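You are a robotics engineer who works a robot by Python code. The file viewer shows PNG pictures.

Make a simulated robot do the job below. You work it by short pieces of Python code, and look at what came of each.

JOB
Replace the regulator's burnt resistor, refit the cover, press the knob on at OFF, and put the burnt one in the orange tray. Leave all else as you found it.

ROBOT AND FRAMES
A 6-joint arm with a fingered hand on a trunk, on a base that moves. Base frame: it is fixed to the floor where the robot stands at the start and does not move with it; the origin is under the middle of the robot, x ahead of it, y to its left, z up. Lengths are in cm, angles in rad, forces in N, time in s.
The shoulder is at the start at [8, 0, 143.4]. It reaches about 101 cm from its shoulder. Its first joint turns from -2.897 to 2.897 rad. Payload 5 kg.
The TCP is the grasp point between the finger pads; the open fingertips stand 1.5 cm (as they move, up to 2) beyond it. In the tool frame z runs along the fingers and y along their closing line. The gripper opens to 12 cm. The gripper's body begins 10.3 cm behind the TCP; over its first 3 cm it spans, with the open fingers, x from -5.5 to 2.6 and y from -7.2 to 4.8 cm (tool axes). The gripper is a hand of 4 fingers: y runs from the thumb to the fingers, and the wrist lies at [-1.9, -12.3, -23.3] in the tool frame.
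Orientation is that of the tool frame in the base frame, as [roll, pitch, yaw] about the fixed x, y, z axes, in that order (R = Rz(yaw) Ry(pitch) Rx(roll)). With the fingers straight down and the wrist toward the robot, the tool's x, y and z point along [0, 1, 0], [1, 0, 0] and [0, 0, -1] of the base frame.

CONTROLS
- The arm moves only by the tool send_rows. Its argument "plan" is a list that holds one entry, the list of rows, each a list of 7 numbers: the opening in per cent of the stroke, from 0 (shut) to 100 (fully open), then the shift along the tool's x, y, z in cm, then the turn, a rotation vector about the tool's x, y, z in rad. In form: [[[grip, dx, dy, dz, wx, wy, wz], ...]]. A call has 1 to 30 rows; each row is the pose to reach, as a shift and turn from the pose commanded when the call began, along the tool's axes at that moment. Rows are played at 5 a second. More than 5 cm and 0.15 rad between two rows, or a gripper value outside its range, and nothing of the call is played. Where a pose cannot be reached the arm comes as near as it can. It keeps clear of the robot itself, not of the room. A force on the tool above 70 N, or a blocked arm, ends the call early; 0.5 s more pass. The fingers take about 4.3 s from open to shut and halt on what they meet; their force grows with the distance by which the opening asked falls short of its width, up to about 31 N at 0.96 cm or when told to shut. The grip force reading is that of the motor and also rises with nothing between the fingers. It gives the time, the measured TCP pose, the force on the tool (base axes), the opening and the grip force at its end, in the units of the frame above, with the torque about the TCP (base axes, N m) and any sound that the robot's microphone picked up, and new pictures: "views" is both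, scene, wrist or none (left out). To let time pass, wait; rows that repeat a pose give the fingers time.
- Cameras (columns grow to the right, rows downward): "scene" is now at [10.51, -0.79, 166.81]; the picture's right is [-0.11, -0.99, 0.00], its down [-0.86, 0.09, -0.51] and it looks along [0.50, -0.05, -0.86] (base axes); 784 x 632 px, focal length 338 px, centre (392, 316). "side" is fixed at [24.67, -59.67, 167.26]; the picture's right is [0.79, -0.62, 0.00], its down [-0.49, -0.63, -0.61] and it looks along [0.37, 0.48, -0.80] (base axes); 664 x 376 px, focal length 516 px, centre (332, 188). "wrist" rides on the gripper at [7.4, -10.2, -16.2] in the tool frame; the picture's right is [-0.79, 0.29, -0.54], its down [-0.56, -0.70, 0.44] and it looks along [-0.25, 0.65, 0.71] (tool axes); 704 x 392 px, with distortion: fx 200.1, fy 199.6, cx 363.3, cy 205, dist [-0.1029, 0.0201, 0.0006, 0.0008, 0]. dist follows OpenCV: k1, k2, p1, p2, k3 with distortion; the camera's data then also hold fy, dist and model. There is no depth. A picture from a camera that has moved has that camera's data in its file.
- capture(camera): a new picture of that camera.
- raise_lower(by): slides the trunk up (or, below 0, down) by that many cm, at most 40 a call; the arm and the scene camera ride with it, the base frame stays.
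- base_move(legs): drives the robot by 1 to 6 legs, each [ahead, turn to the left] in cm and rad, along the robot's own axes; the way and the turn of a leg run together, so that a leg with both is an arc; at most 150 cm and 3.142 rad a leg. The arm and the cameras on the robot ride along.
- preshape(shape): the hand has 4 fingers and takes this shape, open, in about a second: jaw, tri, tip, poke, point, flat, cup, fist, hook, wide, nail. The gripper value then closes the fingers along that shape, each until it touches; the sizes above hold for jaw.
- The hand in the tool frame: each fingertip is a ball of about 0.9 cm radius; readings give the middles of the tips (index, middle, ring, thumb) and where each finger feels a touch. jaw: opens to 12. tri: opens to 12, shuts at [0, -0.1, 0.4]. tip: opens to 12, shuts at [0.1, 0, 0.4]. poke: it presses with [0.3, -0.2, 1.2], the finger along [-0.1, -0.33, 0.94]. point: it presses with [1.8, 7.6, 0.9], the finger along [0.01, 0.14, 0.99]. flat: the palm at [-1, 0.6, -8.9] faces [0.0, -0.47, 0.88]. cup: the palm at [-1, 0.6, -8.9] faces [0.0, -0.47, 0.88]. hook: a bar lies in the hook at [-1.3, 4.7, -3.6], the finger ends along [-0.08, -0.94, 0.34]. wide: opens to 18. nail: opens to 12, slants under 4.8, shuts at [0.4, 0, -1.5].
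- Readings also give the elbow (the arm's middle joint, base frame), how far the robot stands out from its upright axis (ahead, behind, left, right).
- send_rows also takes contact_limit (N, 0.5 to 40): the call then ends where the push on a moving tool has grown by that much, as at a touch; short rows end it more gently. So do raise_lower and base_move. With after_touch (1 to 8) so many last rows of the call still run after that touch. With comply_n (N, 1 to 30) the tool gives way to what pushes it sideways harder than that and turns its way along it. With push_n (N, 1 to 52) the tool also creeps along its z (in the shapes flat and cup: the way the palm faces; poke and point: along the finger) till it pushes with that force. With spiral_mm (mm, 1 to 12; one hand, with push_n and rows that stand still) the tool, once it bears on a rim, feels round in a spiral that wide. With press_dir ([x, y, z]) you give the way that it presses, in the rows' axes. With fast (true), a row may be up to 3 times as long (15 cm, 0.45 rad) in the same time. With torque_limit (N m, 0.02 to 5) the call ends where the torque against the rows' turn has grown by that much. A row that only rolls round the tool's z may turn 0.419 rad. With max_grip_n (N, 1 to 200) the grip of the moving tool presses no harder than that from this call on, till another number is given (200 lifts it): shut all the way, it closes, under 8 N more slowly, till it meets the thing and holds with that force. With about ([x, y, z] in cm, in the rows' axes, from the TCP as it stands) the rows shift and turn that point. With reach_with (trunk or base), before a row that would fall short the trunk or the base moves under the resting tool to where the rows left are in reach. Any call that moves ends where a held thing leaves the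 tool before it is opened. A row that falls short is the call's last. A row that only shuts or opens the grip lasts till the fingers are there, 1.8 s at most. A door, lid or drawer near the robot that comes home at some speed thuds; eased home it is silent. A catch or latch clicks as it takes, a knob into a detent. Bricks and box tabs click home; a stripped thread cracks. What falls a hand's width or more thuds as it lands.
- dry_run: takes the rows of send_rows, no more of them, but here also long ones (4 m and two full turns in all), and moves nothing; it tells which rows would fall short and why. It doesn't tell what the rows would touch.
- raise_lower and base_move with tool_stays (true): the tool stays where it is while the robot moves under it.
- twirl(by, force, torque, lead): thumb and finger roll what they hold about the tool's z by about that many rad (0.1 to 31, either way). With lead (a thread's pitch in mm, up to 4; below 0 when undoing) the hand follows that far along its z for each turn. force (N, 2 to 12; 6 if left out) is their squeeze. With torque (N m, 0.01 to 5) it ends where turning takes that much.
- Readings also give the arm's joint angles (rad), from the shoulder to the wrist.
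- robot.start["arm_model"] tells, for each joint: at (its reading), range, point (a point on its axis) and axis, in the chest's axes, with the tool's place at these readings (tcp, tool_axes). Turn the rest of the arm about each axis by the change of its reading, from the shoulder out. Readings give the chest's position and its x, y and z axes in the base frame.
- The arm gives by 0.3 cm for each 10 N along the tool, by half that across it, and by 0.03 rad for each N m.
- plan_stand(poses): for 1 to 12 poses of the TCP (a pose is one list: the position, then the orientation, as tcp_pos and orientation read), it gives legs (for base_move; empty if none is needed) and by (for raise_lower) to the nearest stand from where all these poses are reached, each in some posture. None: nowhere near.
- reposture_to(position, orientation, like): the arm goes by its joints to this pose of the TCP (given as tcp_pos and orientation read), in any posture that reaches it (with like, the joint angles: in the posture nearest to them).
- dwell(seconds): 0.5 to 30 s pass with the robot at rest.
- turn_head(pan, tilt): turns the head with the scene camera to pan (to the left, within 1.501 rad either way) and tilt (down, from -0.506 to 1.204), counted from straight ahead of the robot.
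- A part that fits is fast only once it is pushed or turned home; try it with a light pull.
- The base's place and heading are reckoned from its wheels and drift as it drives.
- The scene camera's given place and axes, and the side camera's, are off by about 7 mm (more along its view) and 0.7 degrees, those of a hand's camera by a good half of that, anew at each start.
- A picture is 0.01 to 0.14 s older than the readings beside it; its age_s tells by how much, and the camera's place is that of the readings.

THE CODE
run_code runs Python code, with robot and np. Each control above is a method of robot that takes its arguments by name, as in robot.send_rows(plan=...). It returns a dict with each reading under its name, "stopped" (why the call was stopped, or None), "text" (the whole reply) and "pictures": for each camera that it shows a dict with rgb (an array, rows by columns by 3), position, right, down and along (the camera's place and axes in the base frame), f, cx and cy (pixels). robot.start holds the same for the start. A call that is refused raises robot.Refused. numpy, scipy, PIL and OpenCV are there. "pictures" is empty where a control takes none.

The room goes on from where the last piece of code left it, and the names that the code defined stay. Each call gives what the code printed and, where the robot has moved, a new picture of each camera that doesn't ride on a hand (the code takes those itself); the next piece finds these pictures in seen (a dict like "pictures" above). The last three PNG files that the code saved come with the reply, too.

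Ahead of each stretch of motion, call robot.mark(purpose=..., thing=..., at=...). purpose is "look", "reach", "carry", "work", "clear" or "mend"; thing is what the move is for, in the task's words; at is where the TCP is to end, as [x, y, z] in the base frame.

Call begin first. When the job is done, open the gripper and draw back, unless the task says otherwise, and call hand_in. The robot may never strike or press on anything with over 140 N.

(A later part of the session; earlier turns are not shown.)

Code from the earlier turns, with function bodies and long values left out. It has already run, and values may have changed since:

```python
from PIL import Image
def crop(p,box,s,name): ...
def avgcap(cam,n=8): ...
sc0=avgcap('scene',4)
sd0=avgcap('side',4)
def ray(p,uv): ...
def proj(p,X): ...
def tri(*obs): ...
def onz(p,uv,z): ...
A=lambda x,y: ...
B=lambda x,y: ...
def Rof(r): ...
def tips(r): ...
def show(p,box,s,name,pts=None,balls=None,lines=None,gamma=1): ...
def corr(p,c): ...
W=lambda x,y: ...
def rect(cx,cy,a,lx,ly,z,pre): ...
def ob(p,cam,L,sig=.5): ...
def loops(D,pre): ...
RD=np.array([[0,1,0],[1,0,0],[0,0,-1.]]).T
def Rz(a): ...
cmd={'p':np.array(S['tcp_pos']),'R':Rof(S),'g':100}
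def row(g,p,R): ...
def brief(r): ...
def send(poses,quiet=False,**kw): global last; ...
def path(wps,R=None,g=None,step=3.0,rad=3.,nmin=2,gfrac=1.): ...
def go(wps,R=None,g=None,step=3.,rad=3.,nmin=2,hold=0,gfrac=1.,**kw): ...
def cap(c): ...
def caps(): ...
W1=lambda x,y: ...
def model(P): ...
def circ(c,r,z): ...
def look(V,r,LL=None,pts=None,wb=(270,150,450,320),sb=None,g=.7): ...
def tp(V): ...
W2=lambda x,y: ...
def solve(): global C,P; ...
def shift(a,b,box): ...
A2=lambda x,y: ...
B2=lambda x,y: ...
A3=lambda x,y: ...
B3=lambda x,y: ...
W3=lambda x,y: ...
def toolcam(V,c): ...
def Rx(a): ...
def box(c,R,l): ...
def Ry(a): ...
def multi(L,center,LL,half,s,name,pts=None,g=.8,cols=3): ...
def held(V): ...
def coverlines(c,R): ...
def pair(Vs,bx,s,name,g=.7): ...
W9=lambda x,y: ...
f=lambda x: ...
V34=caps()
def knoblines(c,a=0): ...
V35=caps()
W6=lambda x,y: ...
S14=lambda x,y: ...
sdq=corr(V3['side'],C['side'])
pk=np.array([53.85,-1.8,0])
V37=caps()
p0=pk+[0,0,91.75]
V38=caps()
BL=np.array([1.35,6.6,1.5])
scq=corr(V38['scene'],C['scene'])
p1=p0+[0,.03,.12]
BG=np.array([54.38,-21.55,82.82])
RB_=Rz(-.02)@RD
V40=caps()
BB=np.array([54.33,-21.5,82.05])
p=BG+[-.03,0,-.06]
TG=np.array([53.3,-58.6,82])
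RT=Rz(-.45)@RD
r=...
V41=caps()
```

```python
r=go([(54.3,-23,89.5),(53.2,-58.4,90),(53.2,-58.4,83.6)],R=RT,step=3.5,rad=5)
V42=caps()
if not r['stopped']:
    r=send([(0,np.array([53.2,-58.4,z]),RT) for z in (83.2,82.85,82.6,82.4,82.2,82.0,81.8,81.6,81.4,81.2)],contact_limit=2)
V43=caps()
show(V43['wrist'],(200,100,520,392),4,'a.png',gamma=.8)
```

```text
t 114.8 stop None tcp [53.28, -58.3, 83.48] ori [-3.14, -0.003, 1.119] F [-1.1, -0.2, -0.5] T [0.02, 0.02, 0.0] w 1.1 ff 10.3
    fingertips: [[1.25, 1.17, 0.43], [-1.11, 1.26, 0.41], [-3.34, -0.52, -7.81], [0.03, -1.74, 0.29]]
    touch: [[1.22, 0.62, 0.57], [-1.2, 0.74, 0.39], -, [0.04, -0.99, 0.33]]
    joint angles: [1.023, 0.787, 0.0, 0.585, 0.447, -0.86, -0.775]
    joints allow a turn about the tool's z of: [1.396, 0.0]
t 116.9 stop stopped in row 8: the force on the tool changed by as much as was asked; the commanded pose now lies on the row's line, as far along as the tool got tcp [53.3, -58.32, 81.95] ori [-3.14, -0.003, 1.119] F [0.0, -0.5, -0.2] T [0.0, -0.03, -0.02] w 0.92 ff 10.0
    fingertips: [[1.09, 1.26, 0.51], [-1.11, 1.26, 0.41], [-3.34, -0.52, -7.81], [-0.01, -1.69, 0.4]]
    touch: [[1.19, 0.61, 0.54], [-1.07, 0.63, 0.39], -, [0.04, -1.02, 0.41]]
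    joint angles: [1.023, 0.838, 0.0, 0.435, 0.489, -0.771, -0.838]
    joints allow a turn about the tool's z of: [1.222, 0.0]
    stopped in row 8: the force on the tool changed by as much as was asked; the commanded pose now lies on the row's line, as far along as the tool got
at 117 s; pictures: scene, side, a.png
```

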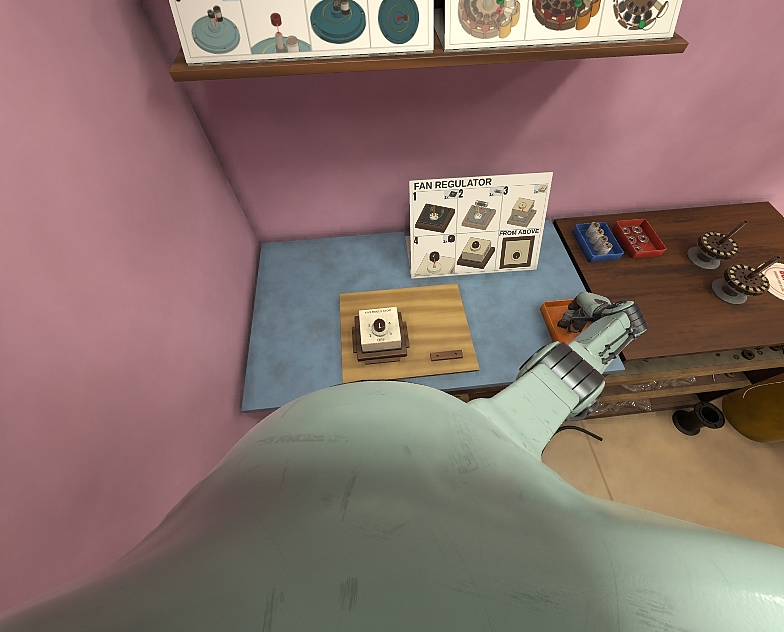

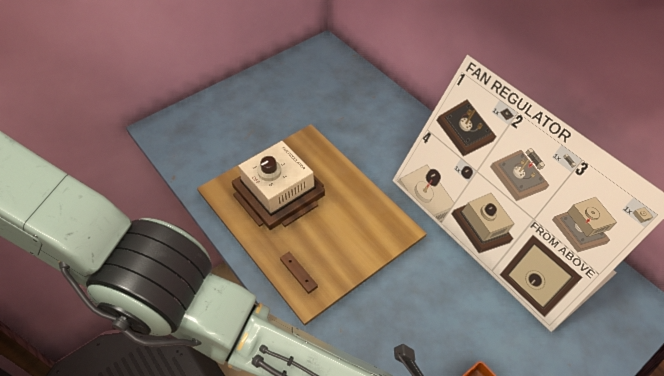

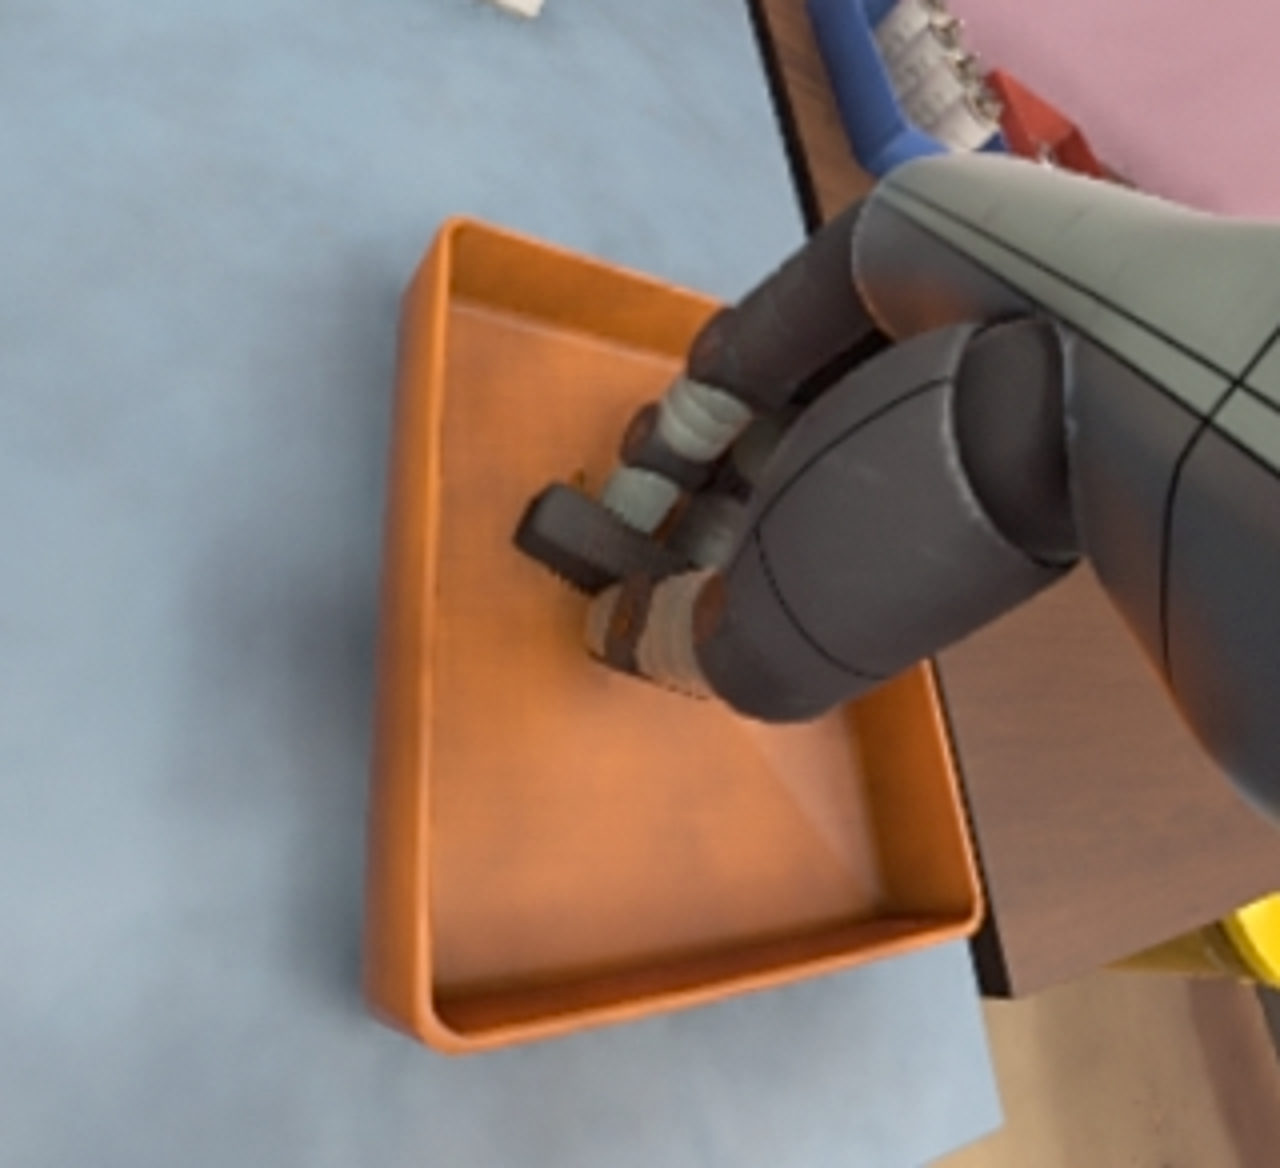

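```python
p=np.array([53.2,-58.4,81.95]); cmd.update(p=p.copy(),R=RT)
robot.mark(purpose='clear',thing='burnt resistor',at=[45,-38,100])
r=send([(16,p,RT),(24,p,RT),(30,p+[0,0,.1],RT),(32,p+[0,0,.4],RT)])
if r['finger_force']<2:
    ps=path([(53.2,-58.4,95),(45,-38,100)],step=2.7,rad=7)
    n0=next(i for i,q in enumerate(ps) if q[1][2]>86); n=len(ps)
    r=send([(32 if i<n0 else min(100,32+68*(i-n0+1)/(n-n0-1)),q[1],q[2]) for i,q in enumerate(ps)])
V44=caps()
ims=[show(q,(225,130,335,235),7,None,gamma=.8) for q in (sd0,V43['side'])]
im=Image.new('RGB',(1540,735)); im.paste(ims[0],(0,0)); im.paste(ims[1],(770,0)); im.save('a.png')
show(V44['scene'],(320,250,660,400),4,'b.png')
show(V44['wrist'],(0,0,704,392),2,'c.png',gamma=.8)
print(shift(sd0,V43['side'],(256,152,282,180)),shift(sd0,V43['side'],(270,180,315,208)),shift(sc0,V44['scene'],(355,303,405,355)))
```

```text
t 119.3 stop None tcp [53.32, -58.31, 82.37] ori [-3.14, -0.003, 1.119] F [0.0, 0.1, 0.1] T [0.0, 0.01, 0.03] w 3.93 ff 0.2
    fingertips: [[1.16, 2.8, 0.45], [-1.12, 2.75, 0.48], [-3.31, -0.98, -6.62], [0.02, -2.83, 0.31]]
    joint angles: [1.023, 0.822, 0.0, 0.478, 0.475, -0.796, -0.819]
    joints allow a turn about the tool's z of: [1.222, 0.0]
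t 123.2 stop None tcp [45.06, -37.95, 100.12] ori [-3.141, -0.001, 1.119] F [0.0, 0.3, 0.2] T [-0.01, -0.01, 0.0] w 11.25 ff 0.2
    fingertips: [[1.04, 6.72, 0.39], [-1.06, 6.81, 0.51], [-3.31, -0.98, -6.62], [0.01, -6.84, 0.29]]
    joint angles: [0.939, 0.25, 0.0, 2.005, 0.288, -1.663, -0.372]
    joints allow a turn about the tool's z of: [1.571, -1.047]
(array([-0.13, -0.06], dtype=float32), 0.992) (array([-0.13,  0.13], dtype=float32), 0.994) (array([0.01, 0.12], dtype=float32), 0.988)
at 124 s; pictures: scene, side, a.png, b.png, c.png
```

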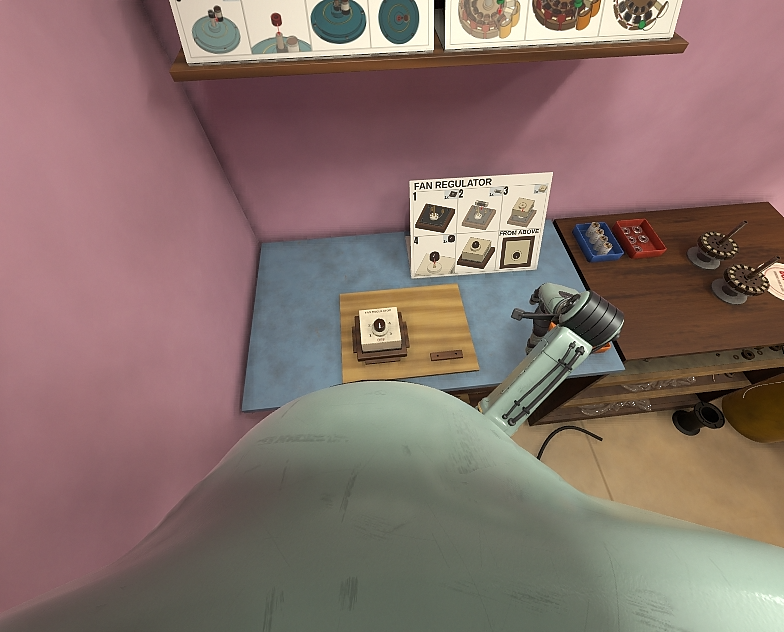

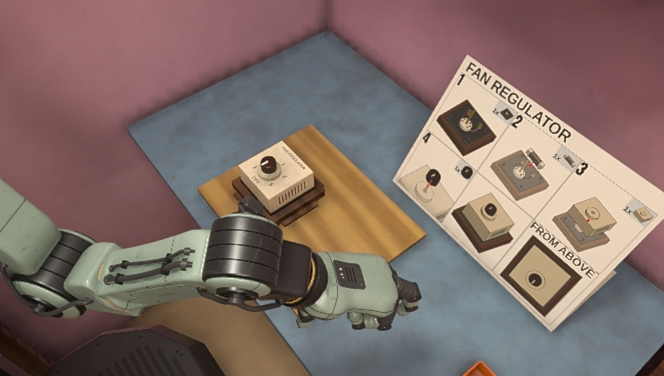

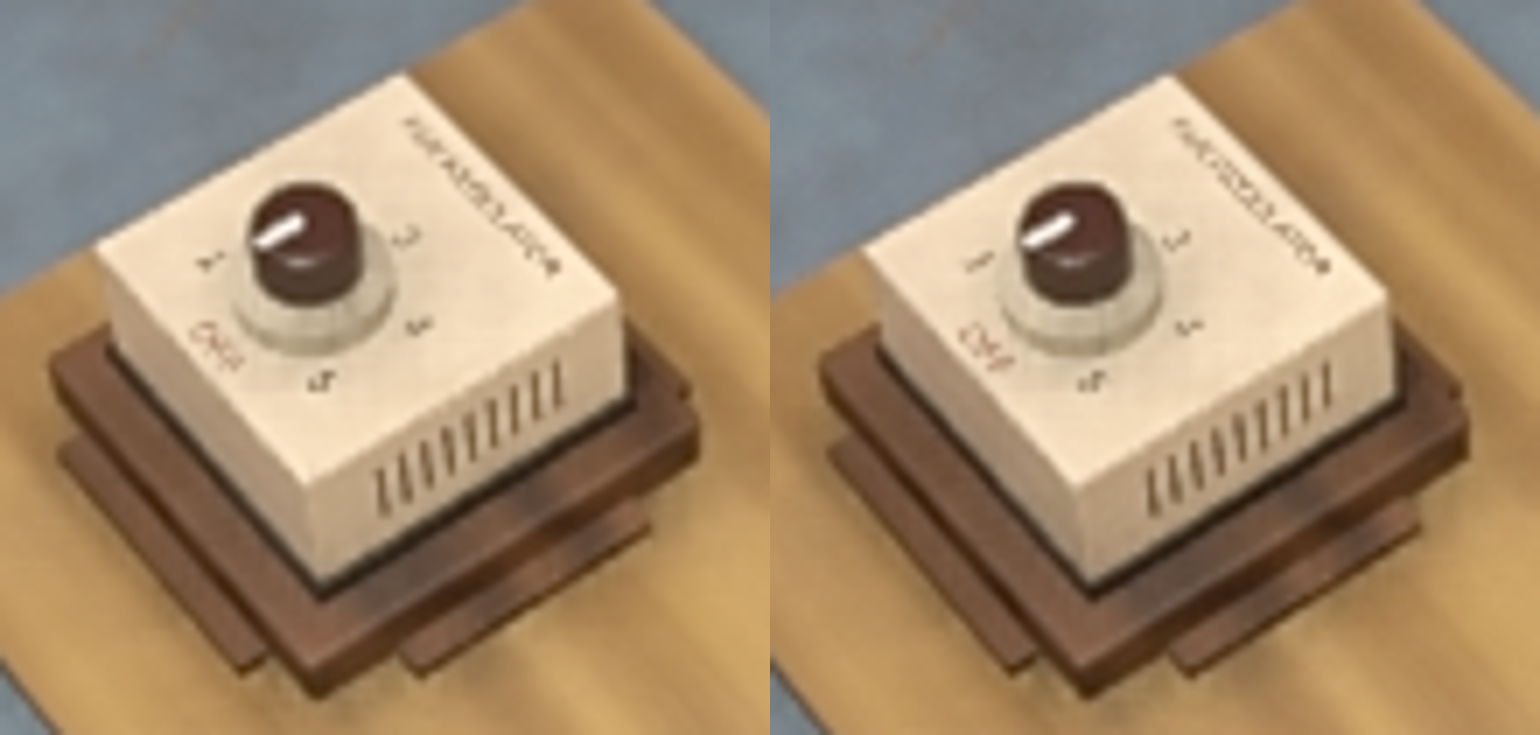

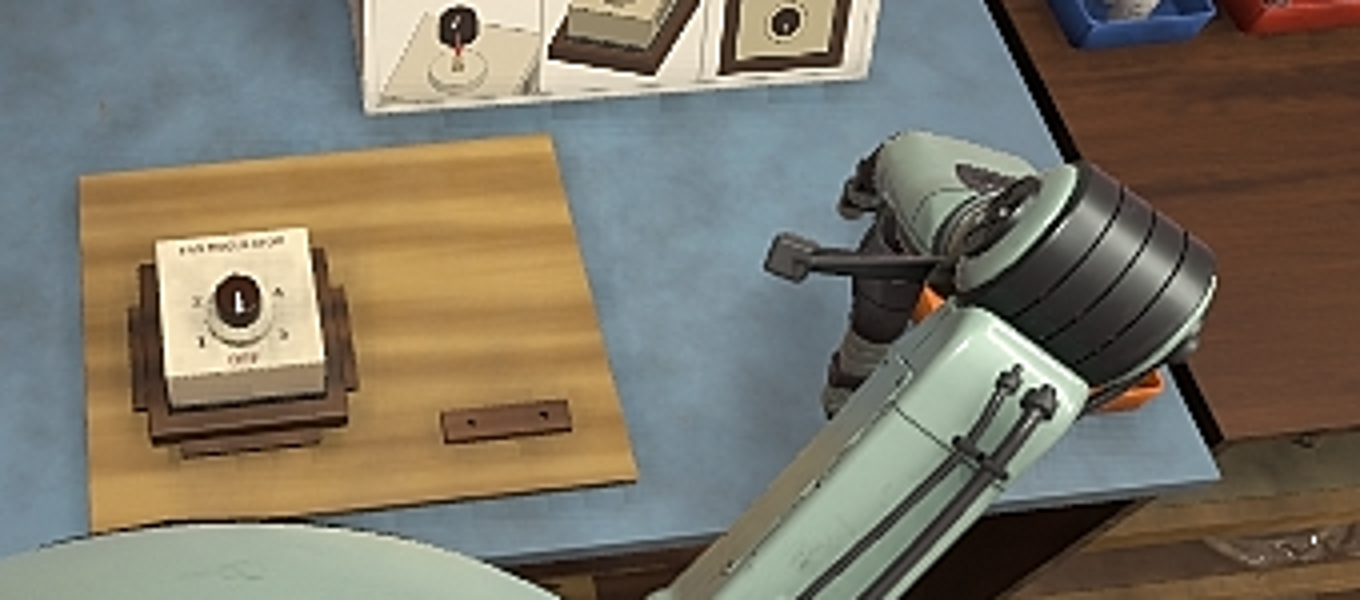

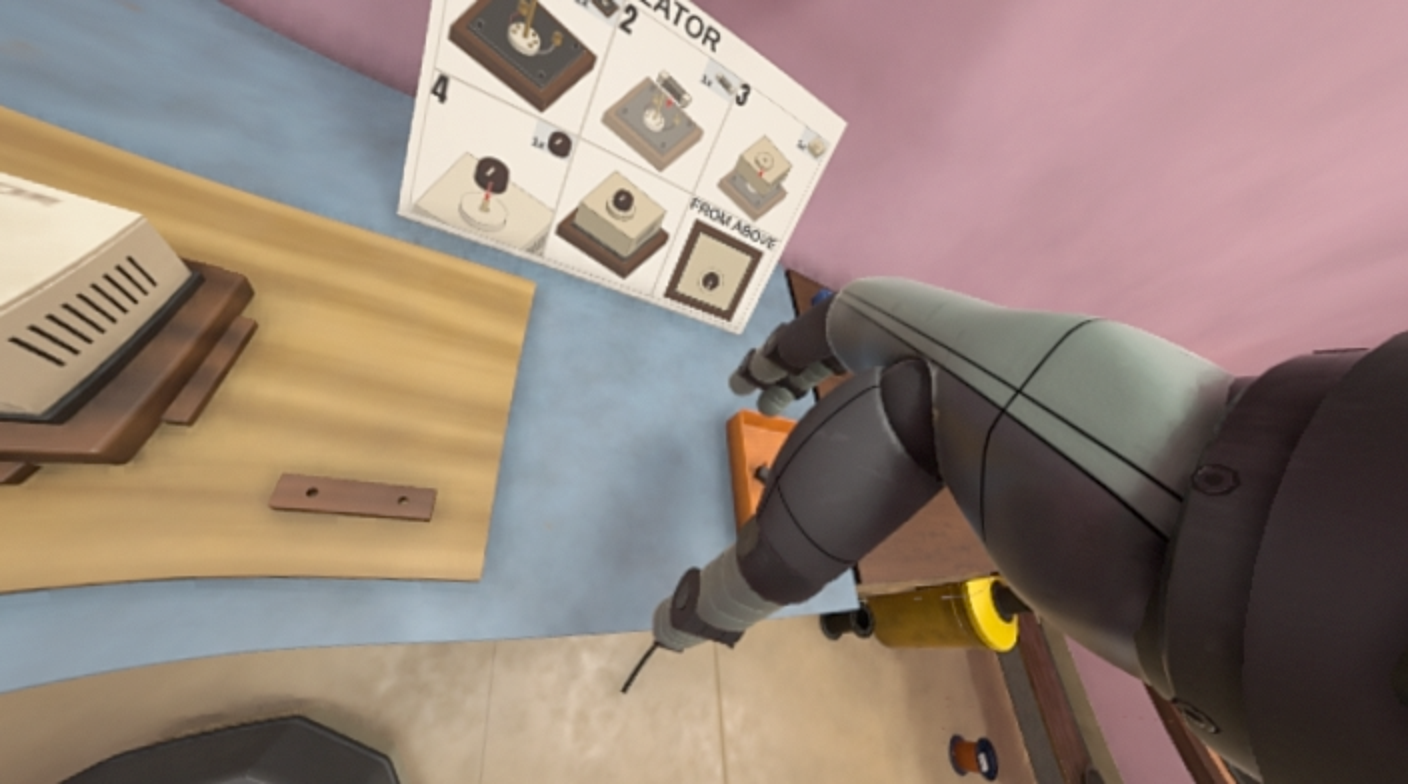

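Request:
hand_in()

```text
Handed in.
```

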